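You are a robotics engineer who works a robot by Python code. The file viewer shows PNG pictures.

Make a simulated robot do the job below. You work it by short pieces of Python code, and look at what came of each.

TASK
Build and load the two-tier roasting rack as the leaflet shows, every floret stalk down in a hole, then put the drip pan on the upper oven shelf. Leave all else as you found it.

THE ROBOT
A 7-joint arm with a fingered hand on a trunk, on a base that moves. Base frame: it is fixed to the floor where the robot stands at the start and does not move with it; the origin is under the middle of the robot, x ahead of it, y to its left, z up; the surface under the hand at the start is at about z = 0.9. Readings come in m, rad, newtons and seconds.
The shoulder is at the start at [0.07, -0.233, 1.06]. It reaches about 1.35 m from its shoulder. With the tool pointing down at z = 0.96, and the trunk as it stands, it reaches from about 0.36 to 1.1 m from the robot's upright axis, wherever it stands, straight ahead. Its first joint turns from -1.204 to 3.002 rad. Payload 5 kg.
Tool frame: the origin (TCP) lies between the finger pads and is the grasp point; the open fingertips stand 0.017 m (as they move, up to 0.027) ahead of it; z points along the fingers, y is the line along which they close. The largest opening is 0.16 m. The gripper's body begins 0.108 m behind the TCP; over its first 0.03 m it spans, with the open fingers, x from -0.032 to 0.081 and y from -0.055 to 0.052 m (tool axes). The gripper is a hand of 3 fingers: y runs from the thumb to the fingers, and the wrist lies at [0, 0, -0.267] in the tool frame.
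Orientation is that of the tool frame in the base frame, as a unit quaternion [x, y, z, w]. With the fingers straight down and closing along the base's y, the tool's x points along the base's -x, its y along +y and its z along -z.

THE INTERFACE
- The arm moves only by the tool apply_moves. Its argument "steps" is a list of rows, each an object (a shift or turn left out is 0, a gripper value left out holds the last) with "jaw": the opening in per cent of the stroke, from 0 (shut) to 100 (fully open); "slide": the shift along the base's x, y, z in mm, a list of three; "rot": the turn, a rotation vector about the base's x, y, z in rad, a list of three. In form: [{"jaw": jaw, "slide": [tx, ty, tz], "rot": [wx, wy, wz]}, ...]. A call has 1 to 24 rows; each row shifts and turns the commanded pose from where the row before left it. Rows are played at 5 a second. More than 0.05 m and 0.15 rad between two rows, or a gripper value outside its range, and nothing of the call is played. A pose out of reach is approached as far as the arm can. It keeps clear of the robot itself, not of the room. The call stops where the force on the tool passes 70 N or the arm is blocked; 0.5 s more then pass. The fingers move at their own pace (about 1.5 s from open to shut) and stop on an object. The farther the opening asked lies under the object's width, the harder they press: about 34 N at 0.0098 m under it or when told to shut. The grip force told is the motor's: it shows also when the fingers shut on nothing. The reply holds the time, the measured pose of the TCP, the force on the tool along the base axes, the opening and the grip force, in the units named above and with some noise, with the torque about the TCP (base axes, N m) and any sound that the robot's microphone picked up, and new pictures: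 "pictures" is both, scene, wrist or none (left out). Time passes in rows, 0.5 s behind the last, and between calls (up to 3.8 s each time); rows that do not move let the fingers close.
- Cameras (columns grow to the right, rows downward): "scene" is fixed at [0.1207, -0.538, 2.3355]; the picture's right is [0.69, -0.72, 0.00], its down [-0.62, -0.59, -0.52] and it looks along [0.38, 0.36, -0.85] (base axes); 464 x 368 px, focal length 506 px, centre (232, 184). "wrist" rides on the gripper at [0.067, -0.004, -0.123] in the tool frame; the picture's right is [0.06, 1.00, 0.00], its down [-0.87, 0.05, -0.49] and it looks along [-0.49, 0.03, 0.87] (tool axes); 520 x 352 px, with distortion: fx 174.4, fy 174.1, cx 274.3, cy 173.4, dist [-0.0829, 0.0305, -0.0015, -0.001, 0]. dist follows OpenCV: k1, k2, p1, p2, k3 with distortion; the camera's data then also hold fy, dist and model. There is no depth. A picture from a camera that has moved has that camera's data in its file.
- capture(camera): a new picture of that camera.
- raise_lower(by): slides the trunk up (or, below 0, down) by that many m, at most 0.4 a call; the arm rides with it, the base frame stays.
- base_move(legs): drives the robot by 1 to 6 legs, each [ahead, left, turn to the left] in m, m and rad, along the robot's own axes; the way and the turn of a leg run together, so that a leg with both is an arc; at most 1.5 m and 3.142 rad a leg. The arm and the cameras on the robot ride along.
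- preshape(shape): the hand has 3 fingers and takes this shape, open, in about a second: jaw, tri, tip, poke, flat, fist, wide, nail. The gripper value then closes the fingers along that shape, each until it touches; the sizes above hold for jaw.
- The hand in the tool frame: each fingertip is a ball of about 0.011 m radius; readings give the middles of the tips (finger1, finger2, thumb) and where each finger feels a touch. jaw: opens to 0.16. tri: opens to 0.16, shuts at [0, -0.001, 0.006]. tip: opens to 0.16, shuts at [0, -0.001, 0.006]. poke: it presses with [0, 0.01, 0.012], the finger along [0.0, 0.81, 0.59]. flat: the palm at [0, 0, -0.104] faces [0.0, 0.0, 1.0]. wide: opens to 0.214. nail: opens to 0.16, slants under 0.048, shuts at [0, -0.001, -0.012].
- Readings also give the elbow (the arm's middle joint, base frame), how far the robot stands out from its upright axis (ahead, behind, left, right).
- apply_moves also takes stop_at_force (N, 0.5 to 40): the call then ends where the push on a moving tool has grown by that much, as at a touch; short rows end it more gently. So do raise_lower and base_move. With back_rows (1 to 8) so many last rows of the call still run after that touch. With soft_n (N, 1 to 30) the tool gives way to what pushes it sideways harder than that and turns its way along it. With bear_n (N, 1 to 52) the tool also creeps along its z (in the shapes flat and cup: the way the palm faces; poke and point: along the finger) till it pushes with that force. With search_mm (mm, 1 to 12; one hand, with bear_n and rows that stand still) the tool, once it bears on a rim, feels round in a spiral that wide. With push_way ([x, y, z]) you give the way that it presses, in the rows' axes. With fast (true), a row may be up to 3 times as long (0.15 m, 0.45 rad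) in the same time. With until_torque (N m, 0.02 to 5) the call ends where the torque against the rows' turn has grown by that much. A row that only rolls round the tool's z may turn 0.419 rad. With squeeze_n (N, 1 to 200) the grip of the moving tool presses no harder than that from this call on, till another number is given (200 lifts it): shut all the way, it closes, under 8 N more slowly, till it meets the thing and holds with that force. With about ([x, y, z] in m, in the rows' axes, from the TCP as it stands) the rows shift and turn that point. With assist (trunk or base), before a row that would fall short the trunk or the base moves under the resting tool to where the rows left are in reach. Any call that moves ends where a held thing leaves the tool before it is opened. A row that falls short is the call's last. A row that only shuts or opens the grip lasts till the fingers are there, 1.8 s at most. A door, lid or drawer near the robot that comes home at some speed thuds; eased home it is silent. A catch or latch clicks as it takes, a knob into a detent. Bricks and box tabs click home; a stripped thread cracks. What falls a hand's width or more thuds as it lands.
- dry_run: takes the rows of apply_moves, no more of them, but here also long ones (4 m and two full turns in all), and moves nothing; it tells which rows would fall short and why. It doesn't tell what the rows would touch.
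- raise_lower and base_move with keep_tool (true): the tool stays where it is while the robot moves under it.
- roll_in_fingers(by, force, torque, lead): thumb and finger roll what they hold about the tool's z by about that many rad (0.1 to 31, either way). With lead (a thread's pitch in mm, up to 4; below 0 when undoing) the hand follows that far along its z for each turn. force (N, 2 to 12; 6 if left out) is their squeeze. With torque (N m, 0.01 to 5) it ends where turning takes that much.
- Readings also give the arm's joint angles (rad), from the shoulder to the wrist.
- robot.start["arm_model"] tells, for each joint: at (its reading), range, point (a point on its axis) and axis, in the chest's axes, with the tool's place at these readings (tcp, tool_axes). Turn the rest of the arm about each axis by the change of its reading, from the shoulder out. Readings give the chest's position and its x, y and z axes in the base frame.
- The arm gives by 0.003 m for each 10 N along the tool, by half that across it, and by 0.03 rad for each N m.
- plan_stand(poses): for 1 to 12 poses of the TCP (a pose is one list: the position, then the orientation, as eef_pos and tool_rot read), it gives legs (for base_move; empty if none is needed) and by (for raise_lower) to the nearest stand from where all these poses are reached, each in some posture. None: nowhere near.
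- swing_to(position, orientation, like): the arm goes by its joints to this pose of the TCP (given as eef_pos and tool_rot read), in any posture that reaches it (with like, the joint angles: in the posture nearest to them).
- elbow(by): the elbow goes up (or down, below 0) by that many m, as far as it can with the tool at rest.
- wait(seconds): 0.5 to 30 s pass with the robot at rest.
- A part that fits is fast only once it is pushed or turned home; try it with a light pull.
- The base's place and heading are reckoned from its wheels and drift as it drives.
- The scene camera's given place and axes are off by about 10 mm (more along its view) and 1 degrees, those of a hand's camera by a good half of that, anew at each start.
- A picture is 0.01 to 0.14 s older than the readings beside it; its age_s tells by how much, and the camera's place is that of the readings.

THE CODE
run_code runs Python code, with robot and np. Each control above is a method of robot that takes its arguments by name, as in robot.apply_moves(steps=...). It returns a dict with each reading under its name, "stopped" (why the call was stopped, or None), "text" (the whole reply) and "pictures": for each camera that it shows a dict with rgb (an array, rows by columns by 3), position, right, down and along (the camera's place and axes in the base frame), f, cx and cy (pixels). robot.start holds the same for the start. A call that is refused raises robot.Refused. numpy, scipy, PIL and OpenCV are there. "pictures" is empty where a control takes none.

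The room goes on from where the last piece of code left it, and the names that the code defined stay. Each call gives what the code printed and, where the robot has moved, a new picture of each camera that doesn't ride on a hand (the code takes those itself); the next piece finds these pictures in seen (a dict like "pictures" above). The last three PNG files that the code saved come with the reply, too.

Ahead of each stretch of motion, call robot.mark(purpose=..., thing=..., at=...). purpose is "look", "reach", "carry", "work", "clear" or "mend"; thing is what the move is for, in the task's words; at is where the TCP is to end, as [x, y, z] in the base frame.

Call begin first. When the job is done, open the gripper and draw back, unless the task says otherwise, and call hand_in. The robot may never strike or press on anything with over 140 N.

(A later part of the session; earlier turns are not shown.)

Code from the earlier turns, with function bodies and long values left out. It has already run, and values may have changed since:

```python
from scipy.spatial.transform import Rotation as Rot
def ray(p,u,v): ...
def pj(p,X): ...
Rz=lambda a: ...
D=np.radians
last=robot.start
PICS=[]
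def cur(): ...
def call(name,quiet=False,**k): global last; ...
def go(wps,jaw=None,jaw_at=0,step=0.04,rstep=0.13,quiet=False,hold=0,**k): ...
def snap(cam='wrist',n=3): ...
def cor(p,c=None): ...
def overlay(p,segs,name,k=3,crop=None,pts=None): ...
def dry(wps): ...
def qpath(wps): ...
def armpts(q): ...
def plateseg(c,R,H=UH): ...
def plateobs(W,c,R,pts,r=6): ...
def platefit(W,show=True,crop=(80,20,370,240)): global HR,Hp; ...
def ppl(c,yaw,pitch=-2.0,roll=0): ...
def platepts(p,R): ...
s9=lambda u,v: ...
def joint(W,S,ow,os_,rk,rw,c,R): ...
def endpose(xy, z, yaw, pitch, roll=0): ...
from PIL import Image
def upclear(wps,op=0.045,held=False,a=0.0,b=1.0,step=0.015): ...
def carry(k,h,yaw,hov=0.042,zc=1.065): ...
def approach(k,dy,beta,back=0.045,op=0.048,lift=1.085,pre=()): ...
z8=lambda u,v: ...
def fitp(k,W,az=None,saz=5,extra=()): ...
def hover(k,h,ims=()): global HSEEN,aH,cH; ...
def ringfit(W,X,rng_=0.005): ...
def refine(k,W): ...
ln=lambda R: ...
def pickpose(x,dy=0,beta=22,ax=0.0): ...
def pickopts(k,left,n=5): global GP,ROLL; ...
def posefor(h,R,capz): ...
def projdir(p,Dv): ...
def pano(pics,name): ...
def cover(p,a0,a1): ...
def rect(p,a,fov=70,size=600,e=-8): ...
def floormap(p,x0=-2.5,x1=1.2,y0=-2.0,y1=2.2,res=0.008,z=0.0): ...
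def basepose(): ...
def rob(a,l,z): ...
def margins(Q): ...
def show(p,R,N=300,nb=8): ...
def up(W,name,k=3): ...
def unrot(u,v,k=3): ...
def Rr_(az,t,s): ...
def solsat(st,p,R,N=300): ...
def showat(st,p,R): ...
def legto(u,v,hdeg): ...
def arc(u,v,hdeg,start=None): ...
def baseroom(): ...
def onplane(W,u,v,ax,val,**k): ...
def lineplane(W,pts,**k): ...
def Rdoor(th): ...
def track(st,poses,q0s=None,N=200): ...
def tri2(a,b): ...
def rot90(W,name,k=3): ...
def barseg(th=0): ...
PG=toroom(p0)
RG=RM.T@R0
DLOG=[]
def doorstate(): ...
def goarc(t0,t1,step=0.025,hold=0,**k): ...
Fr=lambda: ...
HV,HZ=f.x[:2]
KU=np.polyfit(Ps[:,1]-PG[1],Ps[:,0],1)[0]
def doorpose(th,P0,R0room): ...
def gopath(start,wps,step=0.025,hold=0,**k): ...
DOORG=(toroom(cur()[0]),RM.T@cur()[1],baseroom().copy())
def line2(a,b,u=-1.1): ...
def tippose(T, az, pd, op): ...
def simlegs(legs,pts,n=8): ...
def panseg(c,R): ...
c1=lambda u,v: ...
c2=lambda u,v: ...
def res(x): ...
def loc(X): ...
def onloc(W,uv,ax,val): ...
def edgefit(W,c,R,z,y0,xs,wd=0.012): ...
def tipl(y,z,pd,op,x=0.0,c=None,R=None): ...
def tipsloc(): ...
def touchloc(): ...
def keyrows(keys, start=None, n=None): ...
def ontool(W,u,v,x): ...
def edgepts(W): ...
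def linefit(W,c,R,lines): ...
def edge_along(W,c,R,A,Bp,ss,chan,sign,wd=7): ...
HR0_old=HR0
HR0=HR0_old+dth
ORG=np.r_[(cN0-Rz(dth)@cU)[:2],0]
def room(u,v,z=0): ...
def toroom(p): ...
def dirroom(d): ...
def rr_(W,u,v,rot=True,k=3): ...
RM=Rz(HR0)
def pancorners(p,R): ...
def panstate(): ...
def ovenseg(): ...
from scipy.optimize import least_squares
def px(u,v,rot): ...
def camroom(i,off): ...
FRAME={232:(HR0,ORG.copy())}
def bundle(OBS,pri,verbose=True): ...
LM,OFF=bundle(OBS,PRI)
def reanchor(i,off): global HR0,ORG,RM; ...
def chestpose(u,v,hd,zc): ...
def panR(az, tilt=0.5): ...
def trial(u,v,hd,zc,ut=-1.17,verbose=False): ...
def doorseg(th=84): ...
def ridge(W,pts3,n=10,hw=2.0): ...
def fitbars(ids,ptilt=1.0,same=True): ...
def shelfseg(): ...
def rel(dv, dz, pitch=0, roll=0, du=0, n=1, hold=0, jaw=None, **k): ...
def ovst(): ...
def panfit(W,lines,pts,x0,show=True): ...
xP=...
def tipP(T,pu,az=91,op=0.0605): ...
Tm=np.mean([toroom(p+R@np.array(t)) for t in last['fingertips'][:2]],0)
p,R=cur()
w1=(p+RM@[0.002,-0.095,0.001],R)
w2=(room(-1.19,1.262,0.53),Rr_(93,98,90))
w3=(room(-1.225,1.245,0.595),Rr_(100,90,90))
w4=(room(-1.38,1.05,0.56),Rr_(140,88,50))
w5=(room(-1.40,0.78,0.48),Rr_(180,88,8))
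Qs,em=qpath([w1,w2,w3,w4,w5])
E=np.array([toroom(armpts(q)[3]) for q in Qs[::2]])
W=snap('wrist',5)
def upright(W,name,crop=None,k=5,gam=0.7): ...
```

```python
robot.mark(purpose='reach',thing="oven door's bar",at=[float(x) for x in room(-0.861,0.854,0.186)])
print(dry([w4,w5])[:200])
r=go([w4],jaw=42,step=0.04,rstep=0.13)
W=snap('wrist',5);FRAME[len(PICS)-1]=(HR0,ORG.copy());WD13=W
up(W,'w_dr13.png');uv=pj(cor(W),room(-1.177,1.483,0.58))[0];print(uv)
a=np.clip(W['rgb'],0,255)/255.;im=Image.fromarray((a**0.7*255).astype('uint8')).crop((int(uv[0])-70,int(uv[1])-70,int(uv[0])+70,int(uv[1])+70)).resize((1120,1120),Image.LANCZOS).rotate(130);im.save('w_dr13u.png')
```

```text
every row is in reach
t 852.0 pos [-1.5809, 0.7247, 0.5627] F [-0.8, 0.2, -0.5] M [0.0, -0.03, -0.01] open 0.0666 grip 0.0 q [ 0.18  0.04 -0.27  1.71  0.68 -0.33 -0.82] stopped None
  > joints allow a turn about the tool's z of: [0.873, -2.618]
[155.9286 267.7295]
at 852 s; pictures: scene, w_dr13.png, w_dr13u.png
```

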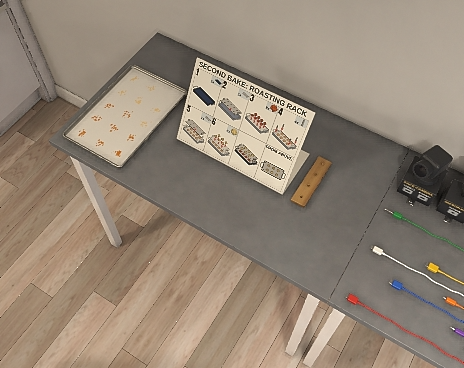

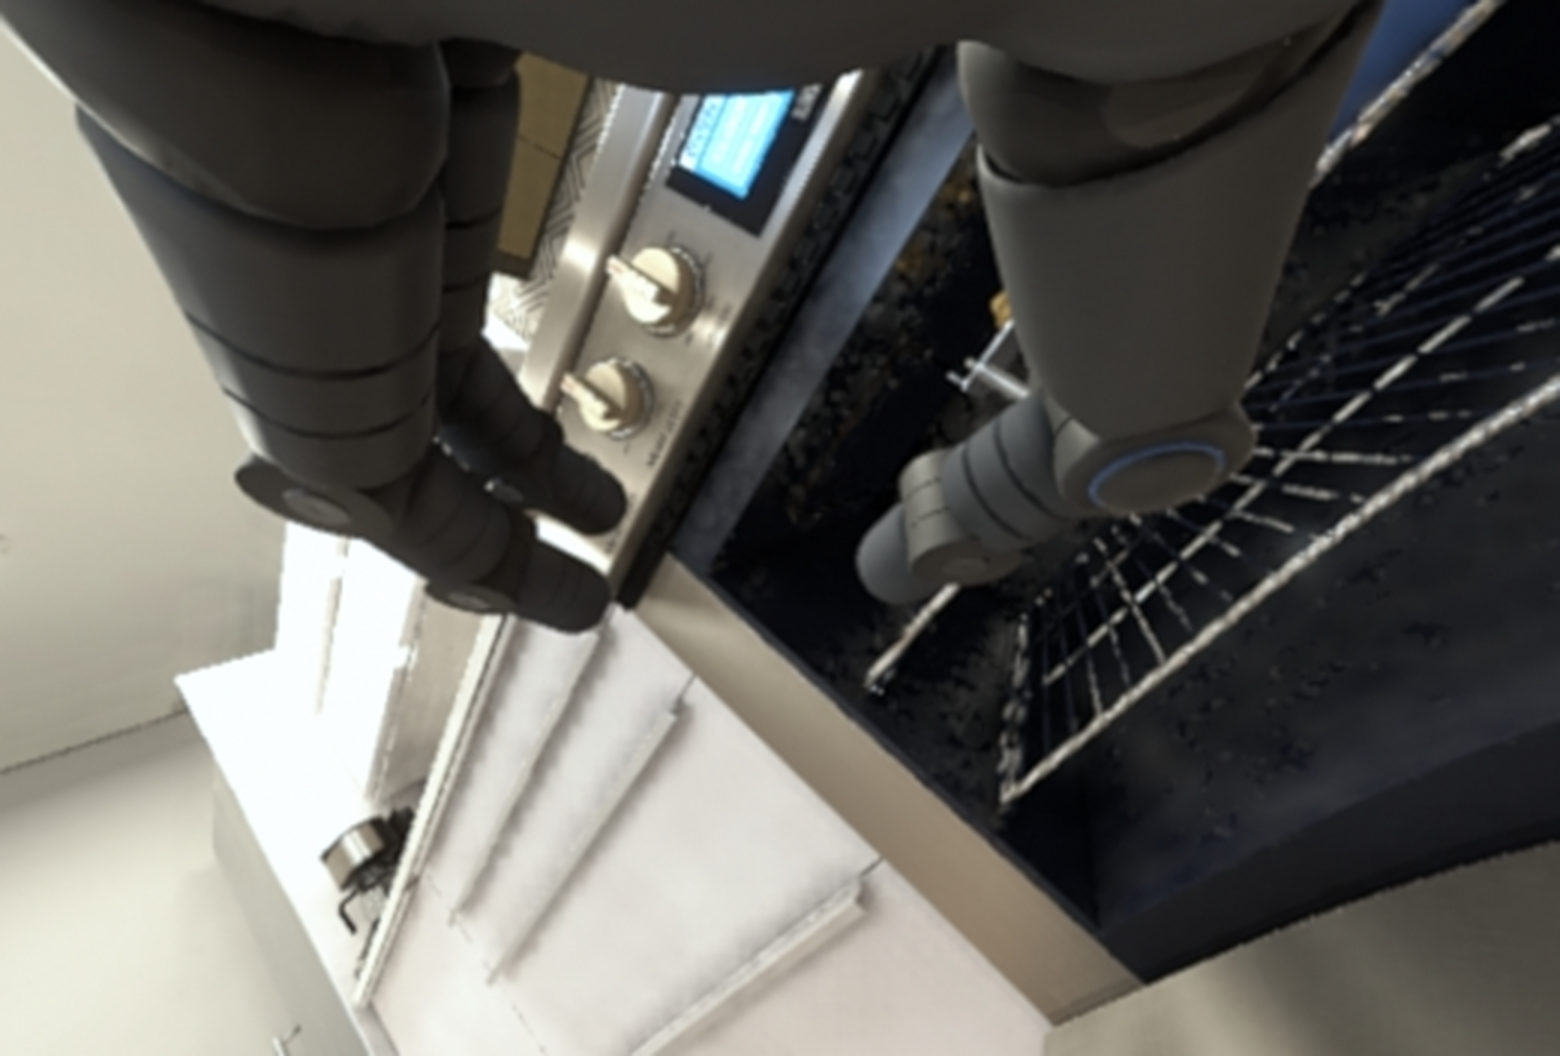

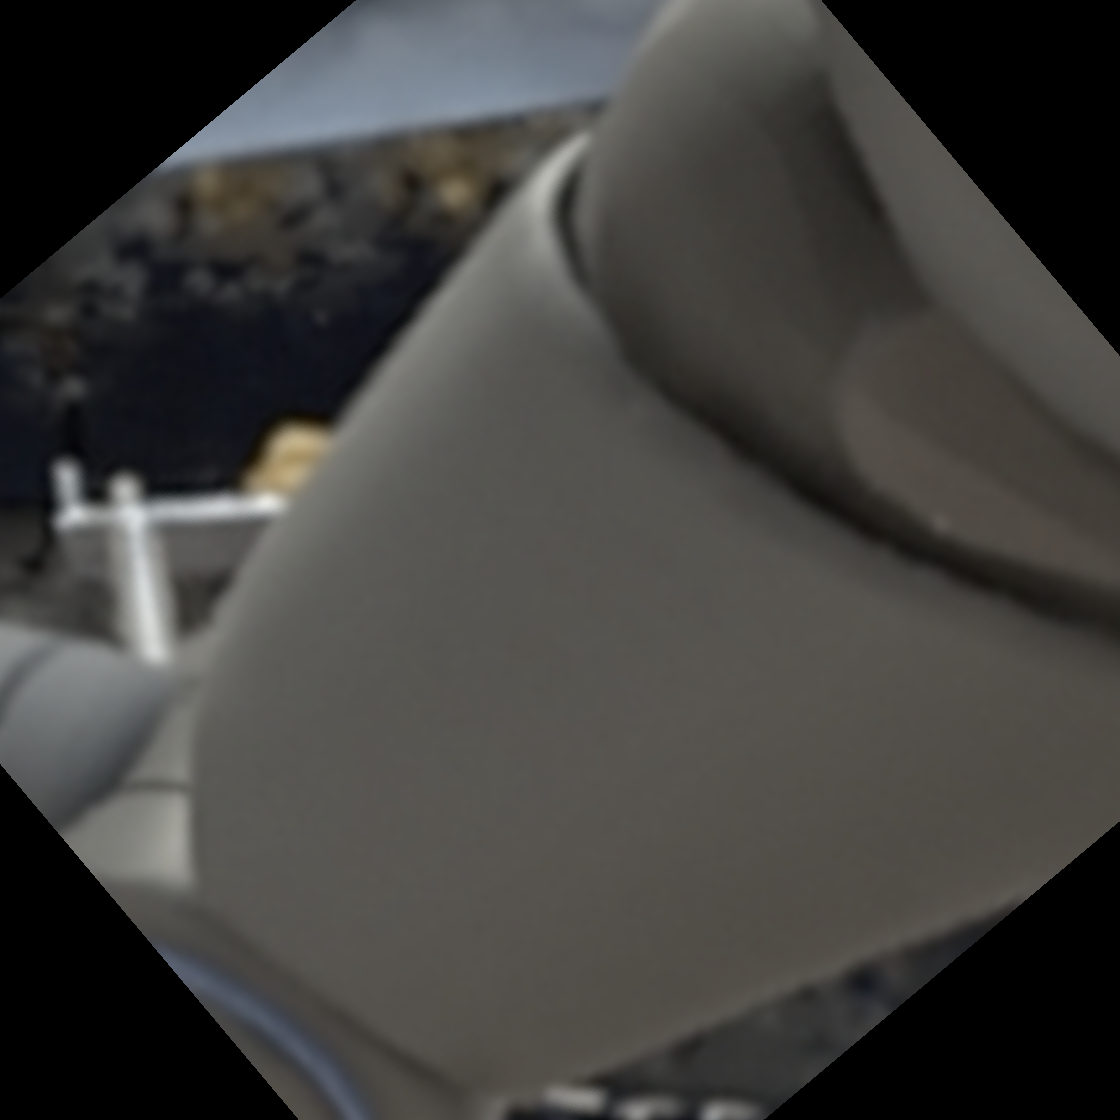

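```python
w5=(room(-1.36,0.80,0.50),Rr_(178,88,8))
r=go([w5],step=0.045,rstep=0.14)
b=basepose();p,R=cur();pl=Rz(-b[2])@(p-np.r_[b[:2],0]);el=Rz(-b[2])@(np.array(last['elbow'])-np.r_[b[:2],0])
leg=arc(-0.06,0.58,157);print(leg,pl,el);simlegs([leg],[pl[:2],el[:2]],4)
r=call('base_move',legs=[leg]);print(baseroom(),toroom(cur()[0]))
W=snap('wrist',5);FRAME[len(PICS)-1]=(HR0,ORG.copy());WD14=W;print(len(PICS)-1)
im=overlay(W,ovenseg()+doorseg(),None,pts=[room(*x) for x in LM.values()]);Image.fromarray(im).rotate(180).save('w_dr14o.png');up(W,'w_dr14.png')
```

```text
t 854.2 pos [-1.5031, 0.4853, 0.499] F [0.5, 0.2, -0.4] M [0.0, 0.02, -0.01] open 0.0667 grip 0.1 q [ 0.1   0.34 -0.62  1.83  0.32 -0.27 -1.15] stopped None
  > joints allow a turn about the tool's z of: [2.618, -2.094]
[-0.45169178601449217, -0.2541191772348583, -0.0863156396885878] [ 0.8399 -0.0409  0.499 ] [ 0.158  -0.4004  0.4678]
[-0.44  0.52] 161 [array([-1.22,  0.84]), array([-0.46,  0.95])]
[-0.32  0.55] 159 [array([-1.09,  0.88]), array([-0.32,  0.98])]
[-0.19  0.56] 158 [array([-0.95,  0.91]), array([-0.19,  0.99])]
[-0.06  0.58] 157 [array([-0.82,  0.95]), array([-0.05,  1.01])]
t 857.2 pos [-1.0124, 0.7453, 0.4993] F [0.9, -0.5, 0.7] M [-0.04, -0.02, -0.02] open 0.0667 grip 0.0 q [ 0.11  0.34 -0.62  1.82  0.32 -0.27 -1.15] stopped None
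[ -0.0594   0.5805 157.0754] [-0.8216  0.9438  0.4993]
245
at 857 s; pictures: scene, w_dr14o.png, w_dr14.png
```

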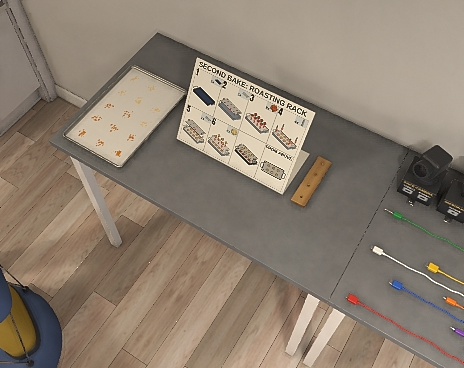

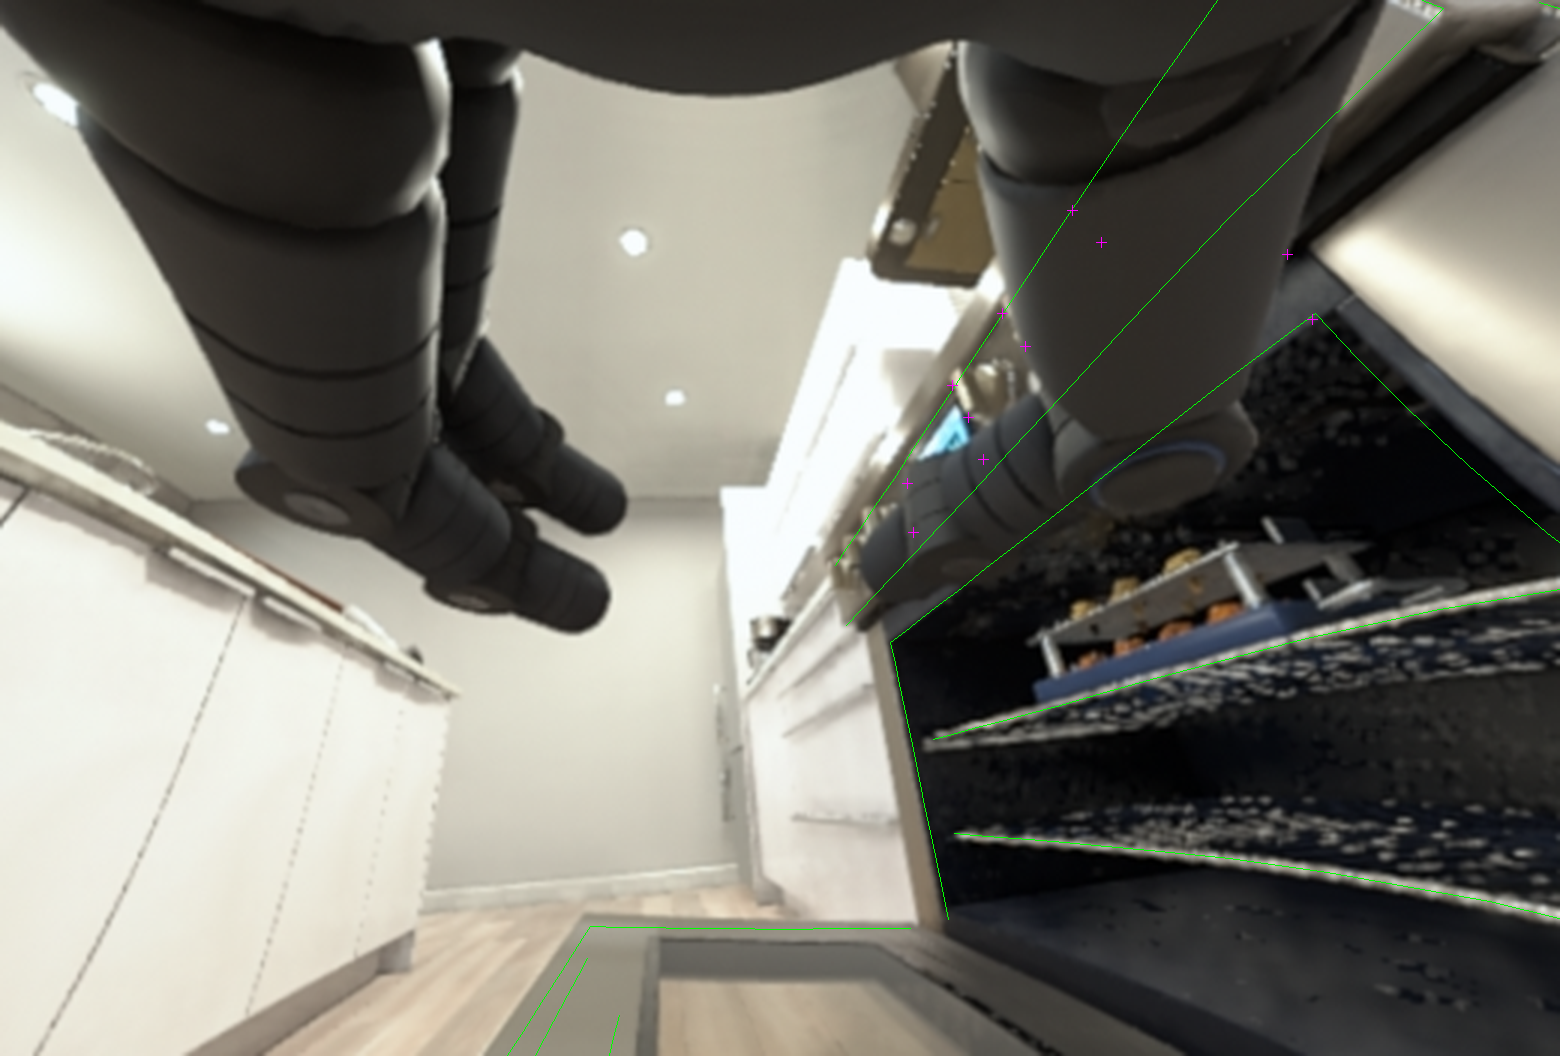

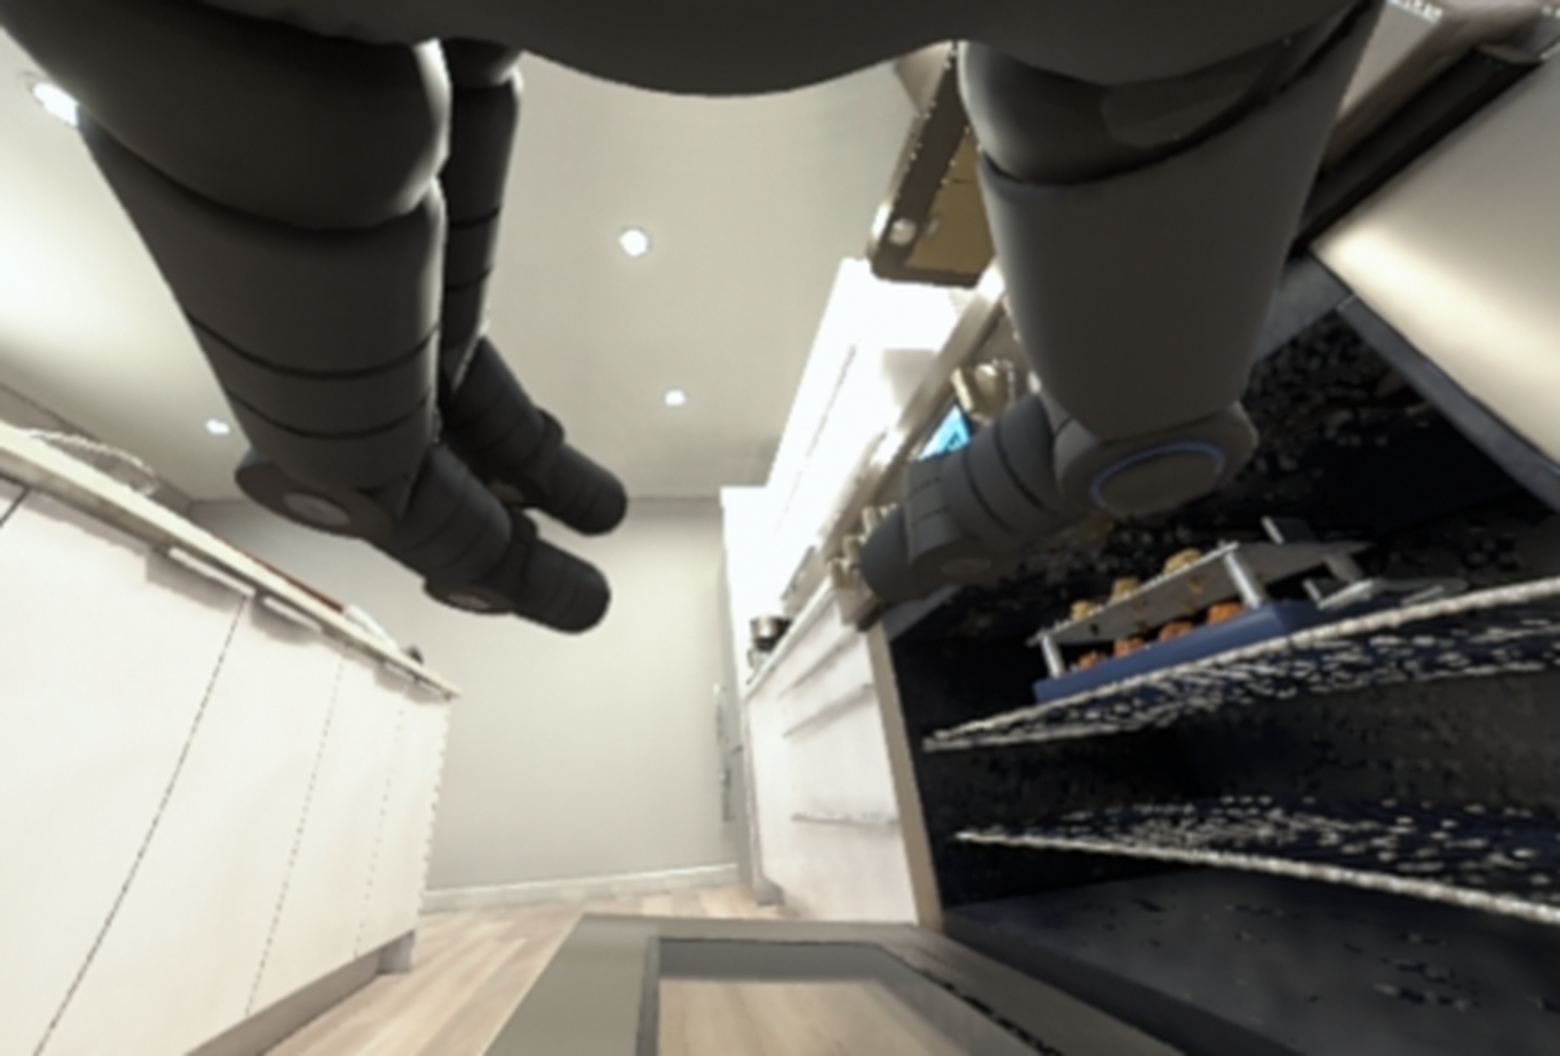

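```python
a=np.clip(WD14['rgb'],0,255)/255.;Image.fromarray((a**0.65*255).astype('uint8')).rotate(180).crop((335,160,475,245)).resize((1400,850),Image.LANCZOS).save('w_dr14z.png')
RO=RM@DOORG[1]
wa=(room(-0.69,0.90,0.42),Rr_(176,86,5));wb=(room(-0.672,0.868,0.28),RO);wc=(room(-0.69,0.868,0.186),RO)
Qs,em=qpath([wa,wb,wc]);print(np.round(Qs[::2],2),em);E=np.array([toroom(armpts(q)[3]) for q in Qs[::2]]);print(np.round(np.c_[E,np.linalg.norm(E[:,:2]-baseroom()[:2],axis=1)],3))
print(np.round([toroom(x) for x in armpts(Qs[-1])],3))
print(dry([wa,wb,wc])[:400])
print(DOORG[1]@[0,0,-0.171]+DOORG[0])
```

```text
[[ 0.12  0.35 -0.64  1.82  0.33 -0.27 -1.13]
 [ 0.03  0.41 -0.69  1.87  0.39 -0.23 -1.16]
 [-0.05  0.47 -0.74  1.9   0.44 -0.17 -1.19]
 [-0.07  0.45 -0.79  1.76  0.5   0.03 -1.16]
 [-0.06  0.38 -0.83  1.55  0.55  0.27 -1.1 ]
 [-0.02  0.31 -0.84  1.33  0.57  0.42 -1.04]] 8.711779159082851e-07
[[-0.053  1.017  0.471  0.436]
 [ 0.002  1.027  0.476  0.451]
 [ 0.052  1.035  0.486  0.468]
 [ 0.058  1.019  0.48   0.454]
 [ 0.044  0.989  0.467  0.421]
 [ 0.008  0.958  0.454  0.383]]
[[-0.069  0.74   0.998]
 [-0.035  0.821  0.999]
 [-0.019  0.861  0.836]
 [-0.015  0.94   0.449]
 [-0.339  0.833  0.194]
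 [-0.425  0.857  0.162]
 [-0.479  0.859  0.167]]
every row is in reach
[-0.6908  0.8463  0.171 ]
at 857 s; pictures: scene, w_dr14z.png
```

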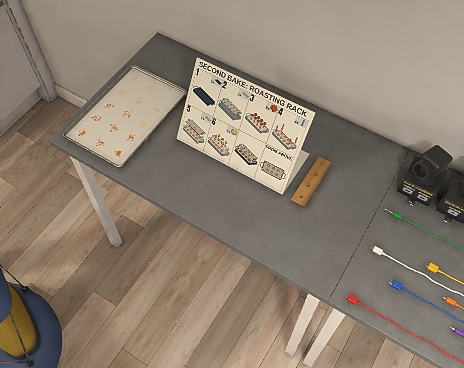

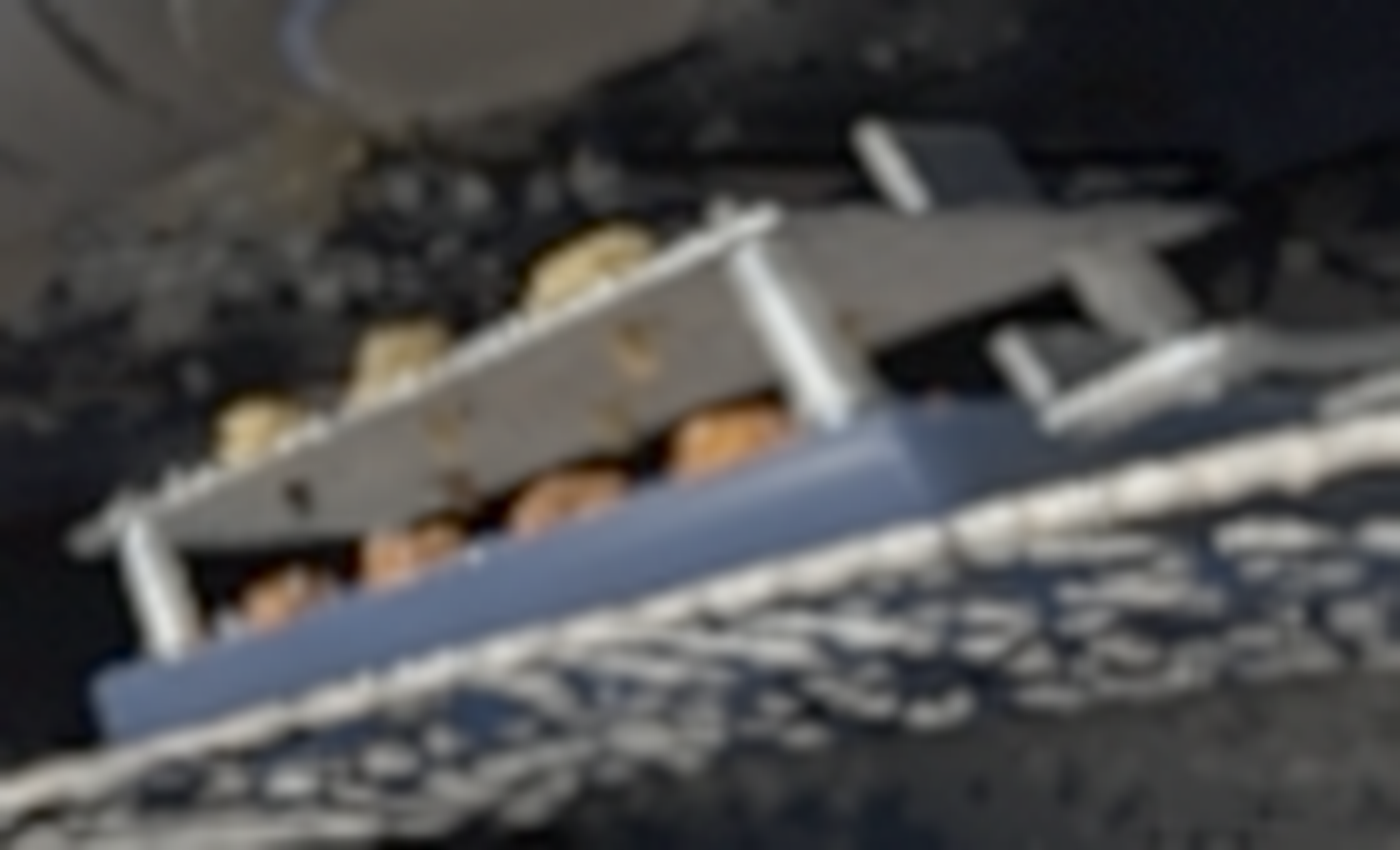

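```python
wa=(room(-0.70,0.895,0.42),Rr_(176,86,5));wb=(room(-0.682,0.865,0.29),RO);wc=(room(-0.70,0.858,0.186),RO)
r=go([wa,wb,wc],step=0.04,rstep=0.13)
W=snap('wrist',4);FRAME[len(PICS)-1]=(HR0,ORG.copy());WD15=W;print(len(PICS)-1,toroom(cur()[0]),toroom(last['elbow']))
up(W,'w_dr15.png')
```

```text
t 860.5 pos [-0.8739, 0.69, 0.1851] F [-0.5, -0.5, -1.1] M [0.03, 0.0, 0.02] open 0.0667 grip 0.1 q [-0.03  0.2  -0.71  1.2   0.44  0.53 -1.12] stopped None
  > joints allow a turn about the tool's z of: [2.269, -2.443]
246 [-0.6989  0.8591  0.1851] [-0.0136  0.9117  0.4439]
at 861 s; pictures: scene, w_dr15.png
```

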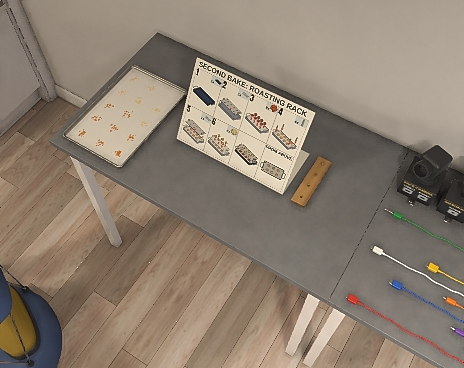

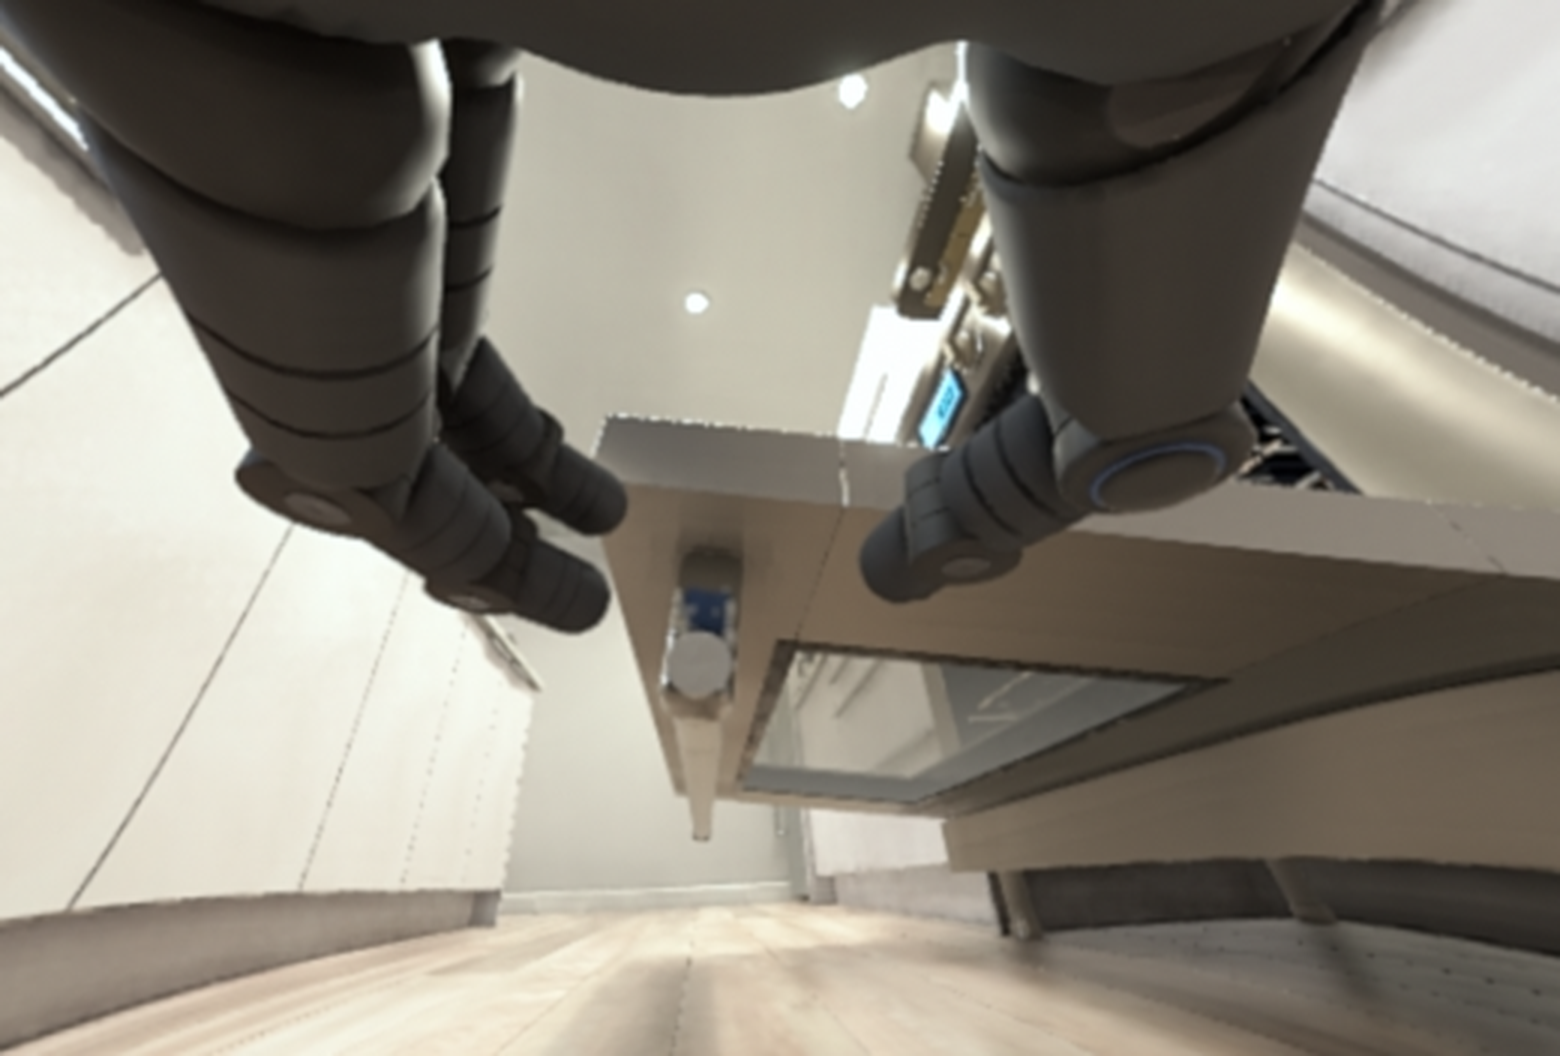

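```python
O2={213:dict(be=(742,361),bl=(667,361),br=(818,364),bf=(707,830),w1=(843,492),w2=(750,770),w3=(955,790),d1=(678,778),k1=(980,812),k2=(992,866),i1=(487,890),i2=(533,678),l1=(1082,942)),
246:dict(be=(700,663),bl=(668,663),br=(732,664),bf=(702,838),w1=(780,638),w2=(738,788),w3=(920,802),d1=(678,793),k1=(944,822),k2=(951,870),i1=(502,891),i2=(541,688),l1=(1025,936))}
names=list(O2[213]);c0=camroom(213,np.zeros(3))
U0=dict(be=-0.808,bl=-0.808,br=-0.808,bf=-1.6,w1=-0.88,w2=-1.52,w3=-1.52,d1=-1.655,k1=-1.655,k2=-1.655,i1=-2.3,i2=-2.3,l1=-1.6);SU={n:(0.002 if n[0]=='b' and n!='bf' else 0.02 if n in('bf','d1','k1','k2') else 0.5) for n in names}
def f2(x):
    c1=camroom(246,x[:6]);r=[]
    for n,u in zip(names,x[6:]):
        d=ray(c0,*px(*O2[213][n],True));X=c0['position']+d*(u-c0['position'][0])/d[0]
        r+=list((pj(c1,X)[0]-px(*O2[246][n],True))/0.6)+[(u-U0[n])/SU[n]]
    return np.r_[r,x[:6]/[0.03,0.03,D(2),0.002,D(0.4),D(0.4)]]
s=least_squares(f2,np.r_[np.zeros(6),[U0[n] for n in names]],loss='soft_l1');o=s.x[:6]
print(np.round(o[[0,1,3]],4),np.round(np.degrees(o[[2,4,5]]),2),np.round(s.x[6:],3),np.round(np.abs(s.fun).max(),1),np.round(np.sqrt(np.diag(np.linalg.inv(s.jac.T@s.jac)))[:4],4))
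d=ray(c0,*px(742,361,True));print('bar end (old)',c0['position']+d*(-0.808-c0['position'][0])/d[0])
print([ (np.round(P,4).tolist(),np.round(F,1).tolist()) for P,F in DLOG])
```

```text
[-0.0023  0.0043  0.0014] [ 0.23 -0.04 -0.14] [-0.807 -0.807 -0.806 -1.6   -0.923 -1.531 -1.719 -1.656 -1.666 -1.664 -2.73  -3.168 -1.718] 2.5 [0.0057 0.0009 0.0022 0.0021]
bar end (old) [-0.808   0.8526  0.1947]
[([-0.8666, 1.1591, 0.6349], [0.7, 5.3, -0.3]), ([-0.8641, 0.9805, 0.5231], [9.0, 1.5, 3.1]), ([-0.8618, 0.8779, 0.3543], [14.1, -7.7, 5.9]), ([-0.8618, 0.8779, 0.3543], [14.1, -7.7, 5.9]), ([-0.861, 0.8537, 0.1864], [-6.1, 3.0, 2.2])]
at 861 s; pictures: none, as the robot has not moved
```

```python
reanchor(246,o)
def doorpose(th,P0,R0room):
    h=np.array([0,HV,HZ]);P=h+Rdoor(th)@(P0-h);P[0]+=KU*(P[1]-P0[1]);return room(*P),RM@Rdoor(th)@R0room
def doorstate():
    P=toroom(cur()[0]);a=P[1:]-[HV,HZ];a0=PG[1:]-[HV,HZ]
    th=np.degrees(np.arctan2(a[1],a[0])-np.arctan2(a0[1],a0[0]));th=(th+90)%360-90
    F=dirroom(last.get('mean force',last['wrist_force']));er=a/np.linalg.norm(a);et=np.array([-er[1],er[0]])
    ro=np.degrees(Rot.from_matrix(RM.T@cur()[1]@RG.T).as_rotvec())
    print('th %.1f dr %.4f'%(th,np.linalg.norm(a)-np.linalg.norm(a0)),'P',np.round(P,4),'Fu %.1f Fr %.1f Ft(open+) %.1f'%(F[0],F[1:]@er,F[1:]@et),'M',np.round(dirroom(last['moment']),2),'rot',np.round(ro,1),'elbow',np.round(toroom(last['elbow']),2),'open',last['opening'],'stopped',last['stopped'])
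    for l in last['text'].split('\n'):
        if 'leant' in l:print('  >',l)
    return th
TH0=83.0
g=doorpose(TH0,PG,RG);print(toroom(g[0]),np.degrees(Rot.from_matrix(g[1]@cur()[1].T).as_rotvec()),toroom(cur()[0]))
wm=(room(-0.76,0.8545,0.190),g[1])
robot.mark(purpose='reach',thing="oven door's bar",at=[float(x) for x in g[0]])
r=go([wm,g],step=0.025,rstep=0.1,quiet=True);doorstate();print([l for l in last['text'].split('\n') if l.startswith('touch')])
W=snap('wrist',2);FRAME[len(PICS)-1]=(HR0,ORG.copy());WD16=W;up(W,'w_dr16.png')
```

```text
[-0.8593  0.8521  0.1906] [-0.8282 -0.4763 -0.4725] [-0.7012  0.8629  0.1851]
th 83.1 dr -0.0014 P [-0.8592  0.8535  0.1895] Fu -1.0 Fr -0.2 Ft(open+) -0.3 M [0.   0.02 0.01] rot [83.2  0.1 -0. ] elbow [-0.17  0.88  0.45] open 0.0667 stopped None
[]
at 863 s; pictures: scene, w_dr16.png
```

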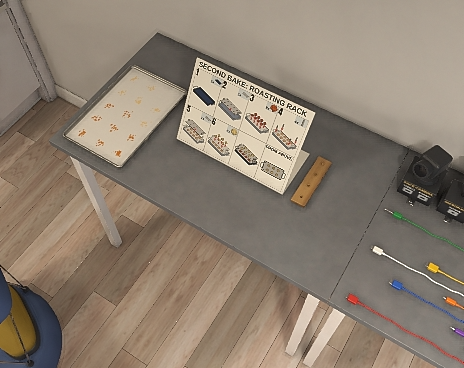

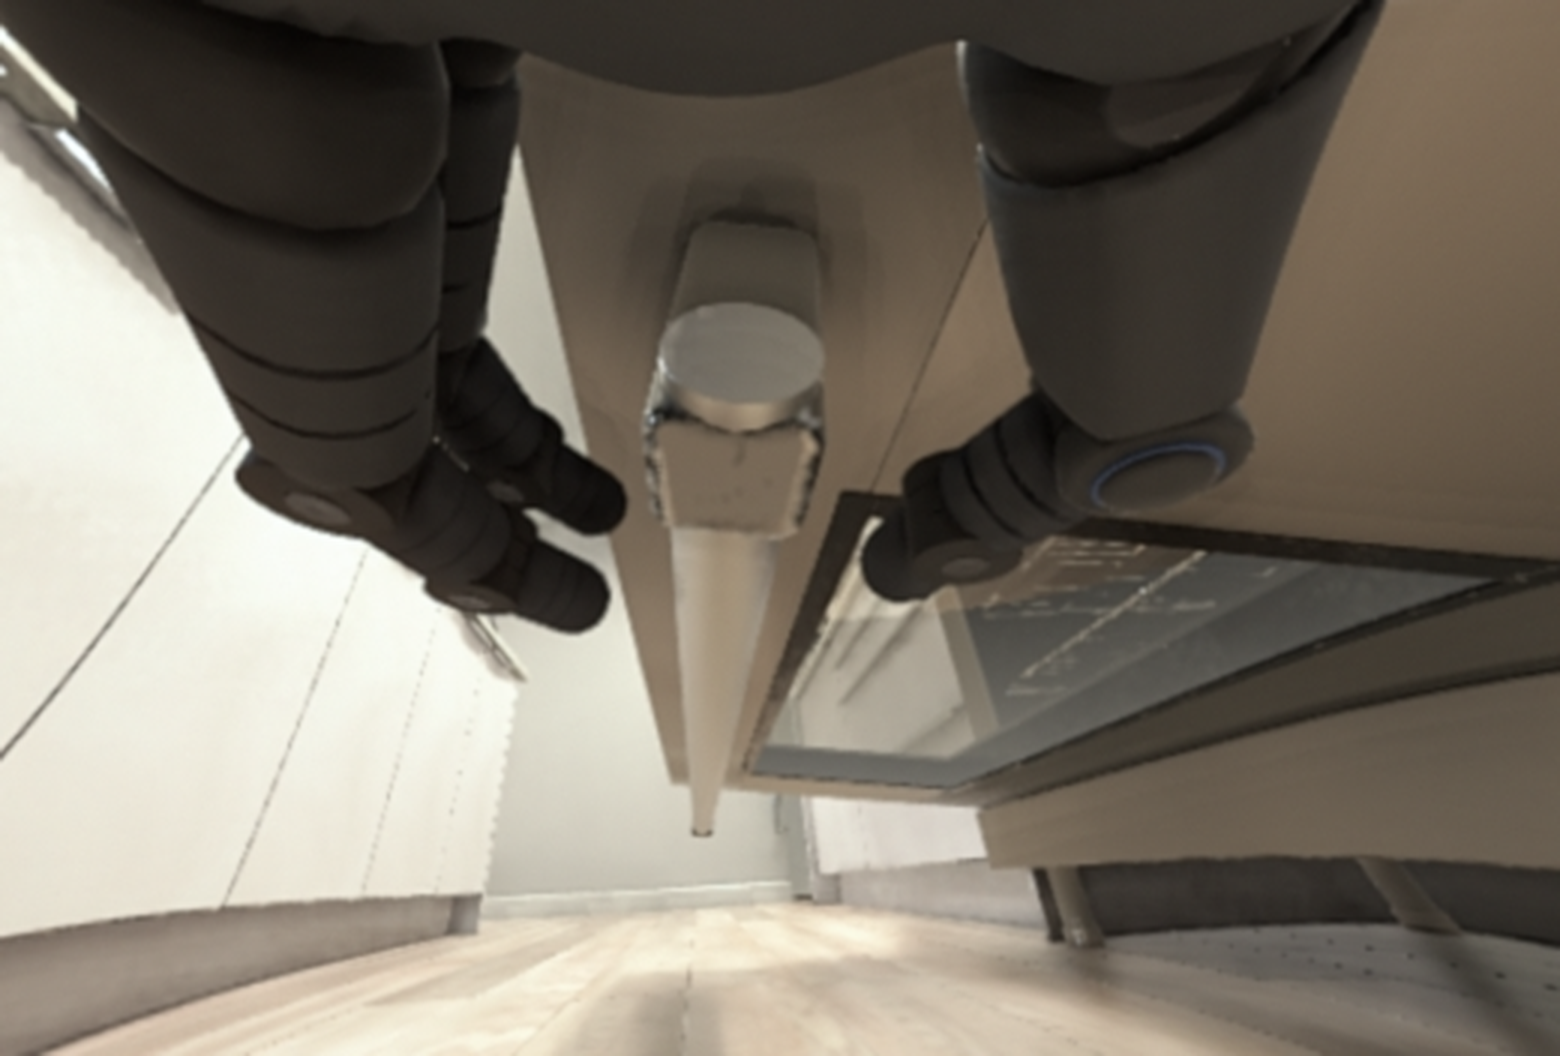

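```python
wps=[doorpose(t,PG,RG) for t in np.linspace(TH0,0,12)[1:]]
Qs,em=qpath(wps);print(np.round(Qs[::3],2),em);print(np.round([toroom(armpts(q)[3]) for q in Qs[::3]],2));print(dry(wps)[:200])
robot.mark(purpose='work',thing='oven door, to shut it',at=[float(x) for x in doorpose(0,PG,RG)[0]])
r=call('apply_moves',quiet=True,steps=[{'jaw':0}]);doorstate();print([l for l in last['text'].split('\n') if l.startswith('touch')],last['grip_force'])
if 0.015<last['opening']<0.035:
    r=goarc(TH0,45,step=0.025)
    W=snap('wrist',2);FRAME[len(PICS)-1]=(HR0,ORG.copy());up(W,'w_dr17.png')
```

```text
[[ 0.21  0.04 -0.7   0.88  0.42  0.54 -1.08]
 [ 0.14  0.15 -0.72  1.28  0.41  0.25 -0.89]
 [ 0.14  0.24 -0.69  1.55  0.37  0.01 -0.66]
 [ 0.17  0.33 -0.61  1.73  0.28 -0.18 -0.36]
 [ 0.22  0.42 -0.49  1.81  0.14 -0.31  0.01]
 [ 0.27  0.51 -0.35  1.79 -0.05 -0.33  0.41]] 2.8569999519332095e-06
[[-0.17  0.88  0.46]
 [-0.12  0.92  0.45]
 [-0.09  0.97  0.46]
 [-0.09  1.02  0.47]
 [-0.09  1.08  0.5 ]
 [-0.09  1.13  0.53]]
every row is in reach
th 83.0 dr -0.0004 P [-0.8614  0.8524  0.1904] Fu -0.3 Fr 0.3 Ft(open+) -0.2 M [-0.05  0.    0.07] rot [83.   0.1  0.2] elbow [-0.17  0.88  0.46] open 0.0174 stopped None
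['touch: [[0.0099, 0.0149, 0.0075], [-0.0089, 0.0106, 0.0045], [0.0005, -0.0111, 0.0038]]'] 34.1
  > touch: [[0.011, 0.0136, 0.0068], [-0.0087, 0.0089, 0.0049], [0.0008, -0.0119, 0.0041]]
th 44.8 dr -0.0013 P [-0.8617  0.9384  0.472 ] Fu -4.3 Fr -9.1 Ft(open+) 3.1 M [-0.   -0.02  0.05] rot [44.8 -0.2  0.3] elbow [-0.08  0.94  0.45] open 0.0174 stopped None
at 868 s; pictures: scene, w_dr17.png
```

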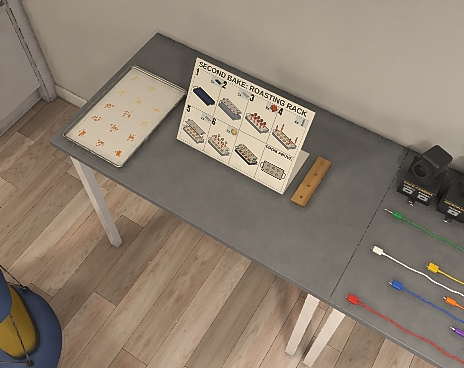

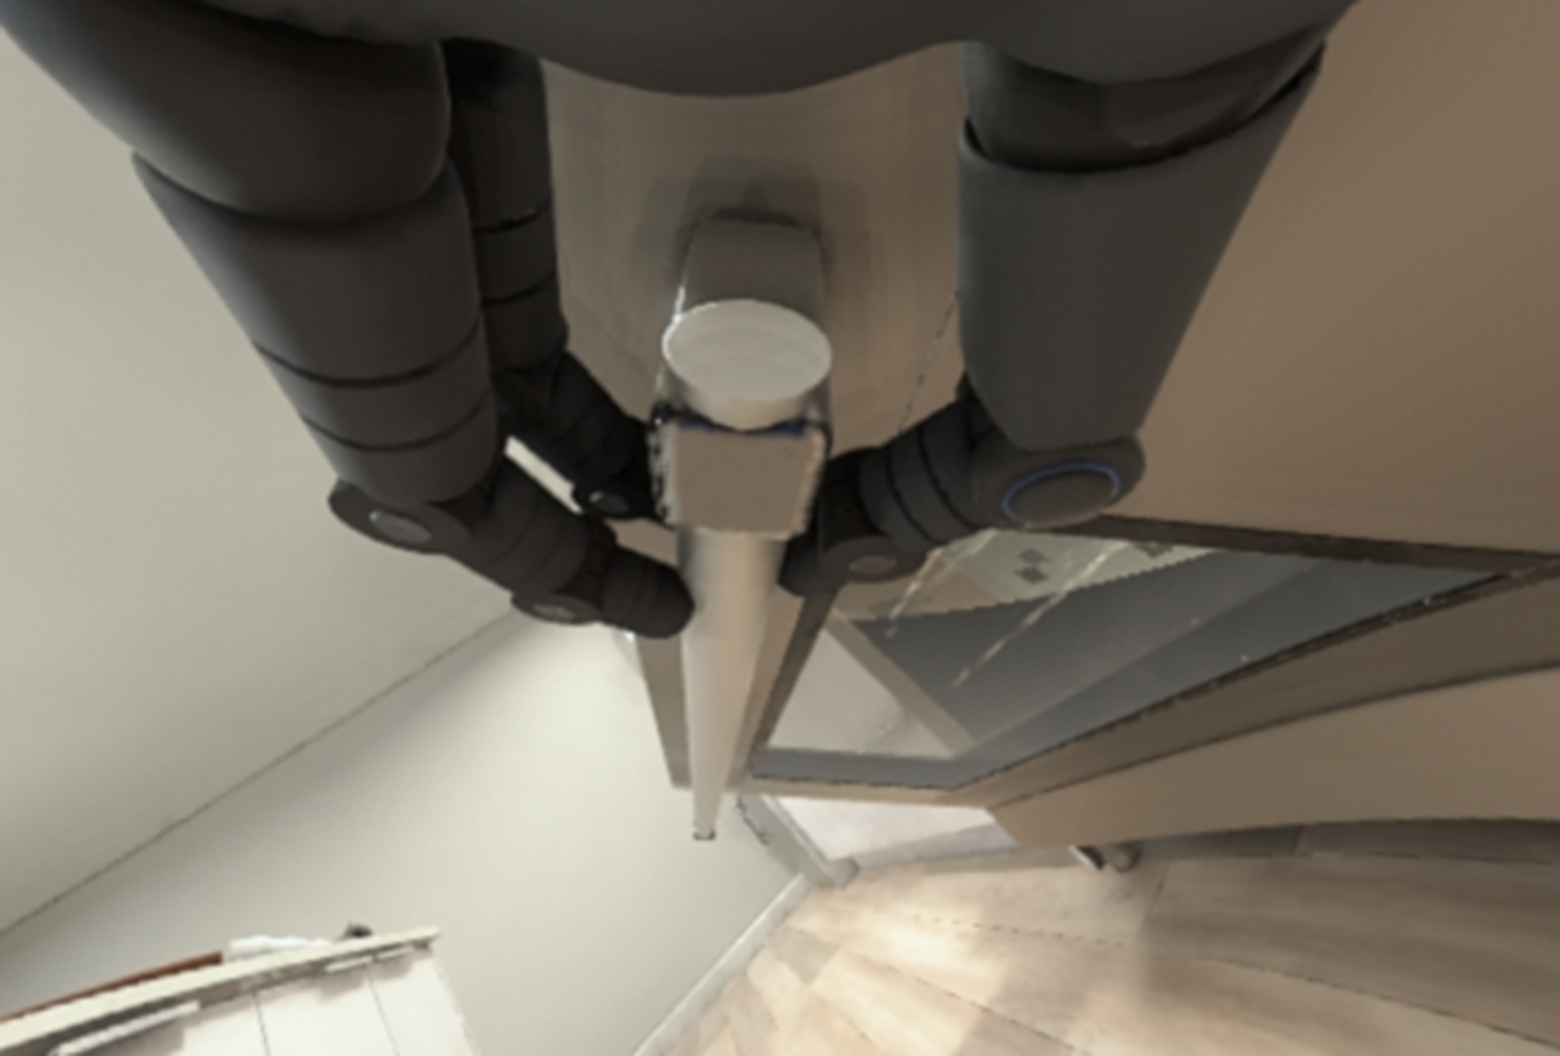

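```python
PG2=PG.copy();a0=PG[1:]-[HV,HZ];PG2[1:]-=0.0015*a0/np.linalg.norm(a0)
r=gopath(doorpose(45,PG,RG),[doorpose(t,PG2,RG) for t in np.linspace(45,5,11)[1:]],step=0.025);th=doorstate()
if not r['stopped']:
    r=gopath(doorpose(5,PG2,RG),[doorpose(t,PG2,RG) for t in (3,1,-1.2)],step=0.005,stop_at_force=8);th=doorstate()
    print(r['text'])
W=snap('wrist',3);FRAME[len(PICS)-1]=(HR0,ORG.copy());WD18=W;up(W,'w_dr18.png');up(PICS[209],'o209b.png')
```

```text
> touch: [[0.011, 0.0141, 0.0066], [-0.0095, 0.0084, 0.0045], [0.001, -0.0121, 0.004]]
th 4.8 dr -0.0018 P [-0.8683  1.1935  0.6442] Fu -1.7 Fr -6.1 Ft(open+) -1.8 M [-0.03  0.05  0.03] rot [ 5.3 -0.  -0. ] elbow [-0.12  1.06  0.49] open 0.0166 stopped None
  > touch: [[0.0113, 0.0144, 0.0066], [-0.0089, 0.0087, 0.005], [0.0013, -0.011, 0.0041]]
  > heard: click
  > stopped in row 11: the force on the tool changed by as much as was asked; the commanded pose now lies on the row's line, as far along as the tool got
th -0.5 dr -0.0017 P [-0.8687  1.234   0.6525] Fu -0.4 Fr -5.0 Ft(open+) 2.5 M [0.07 0.08 0.07] rot [-0.6  0.1  0.3] elbow [-0.13  1.08  0.5 ] open 0.0165 stopped stopped in row 11: the force on the tool changed by as much as was asked; the commanded pose now lies on the row's line, as far along as the tool got
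time_s: 874.5
eef_pos: [-1.1185, 1.0155, 0.6525]
tool_rot: [0.541, -0.477, -0.453, 0.524]
wrist_force: [0.0, -1.8, -5.3]
moment: [0.05, 0.09, 0.07]
opening: 0.0165
grip_force: 33.9
shape: tip
fingertips: [[0.0149, 0.0211, 0.0059], [-0.0152, 0.0124, 0.0068], [0.0004, -0.0204, 0.0039]]
touch: [[0.0113, 0.0144, 0.0066], [-0.0089, 0.0087, 0.005], [0.0013, -0.011, 0.0041]]
joint angles: [0.283, 0.353, -0.021, 1.728, -0.398, -0.326, 0.494]
elbow: [-0.3674, 1.0258, 0.5035]
joints allow a turn about the tool's z of: [2.793, -4.014]
trunk travel left (down, up): [-0.389, 0.551]
robot x, y, heading: [-0.1889, 0.5606, 2.966]
stands out: [1.021, 0.28, 0.28, 0.506]
chest position: [-0.1948, 0.5642, 0.9984]
chest axes: [[-0.9851, 0.1719, -0.0041], [-0.172, -0.9851, 0.0037], [-0.0034, 0.0044, 1.0]]
heard: click
stopped in row 11: the force on the tool changed by as much as was asked; the commanded pose now lies on the row's line, as far along as the tool got
at 874 s; pictures: scene, w_dr18.png, o209b.png
```

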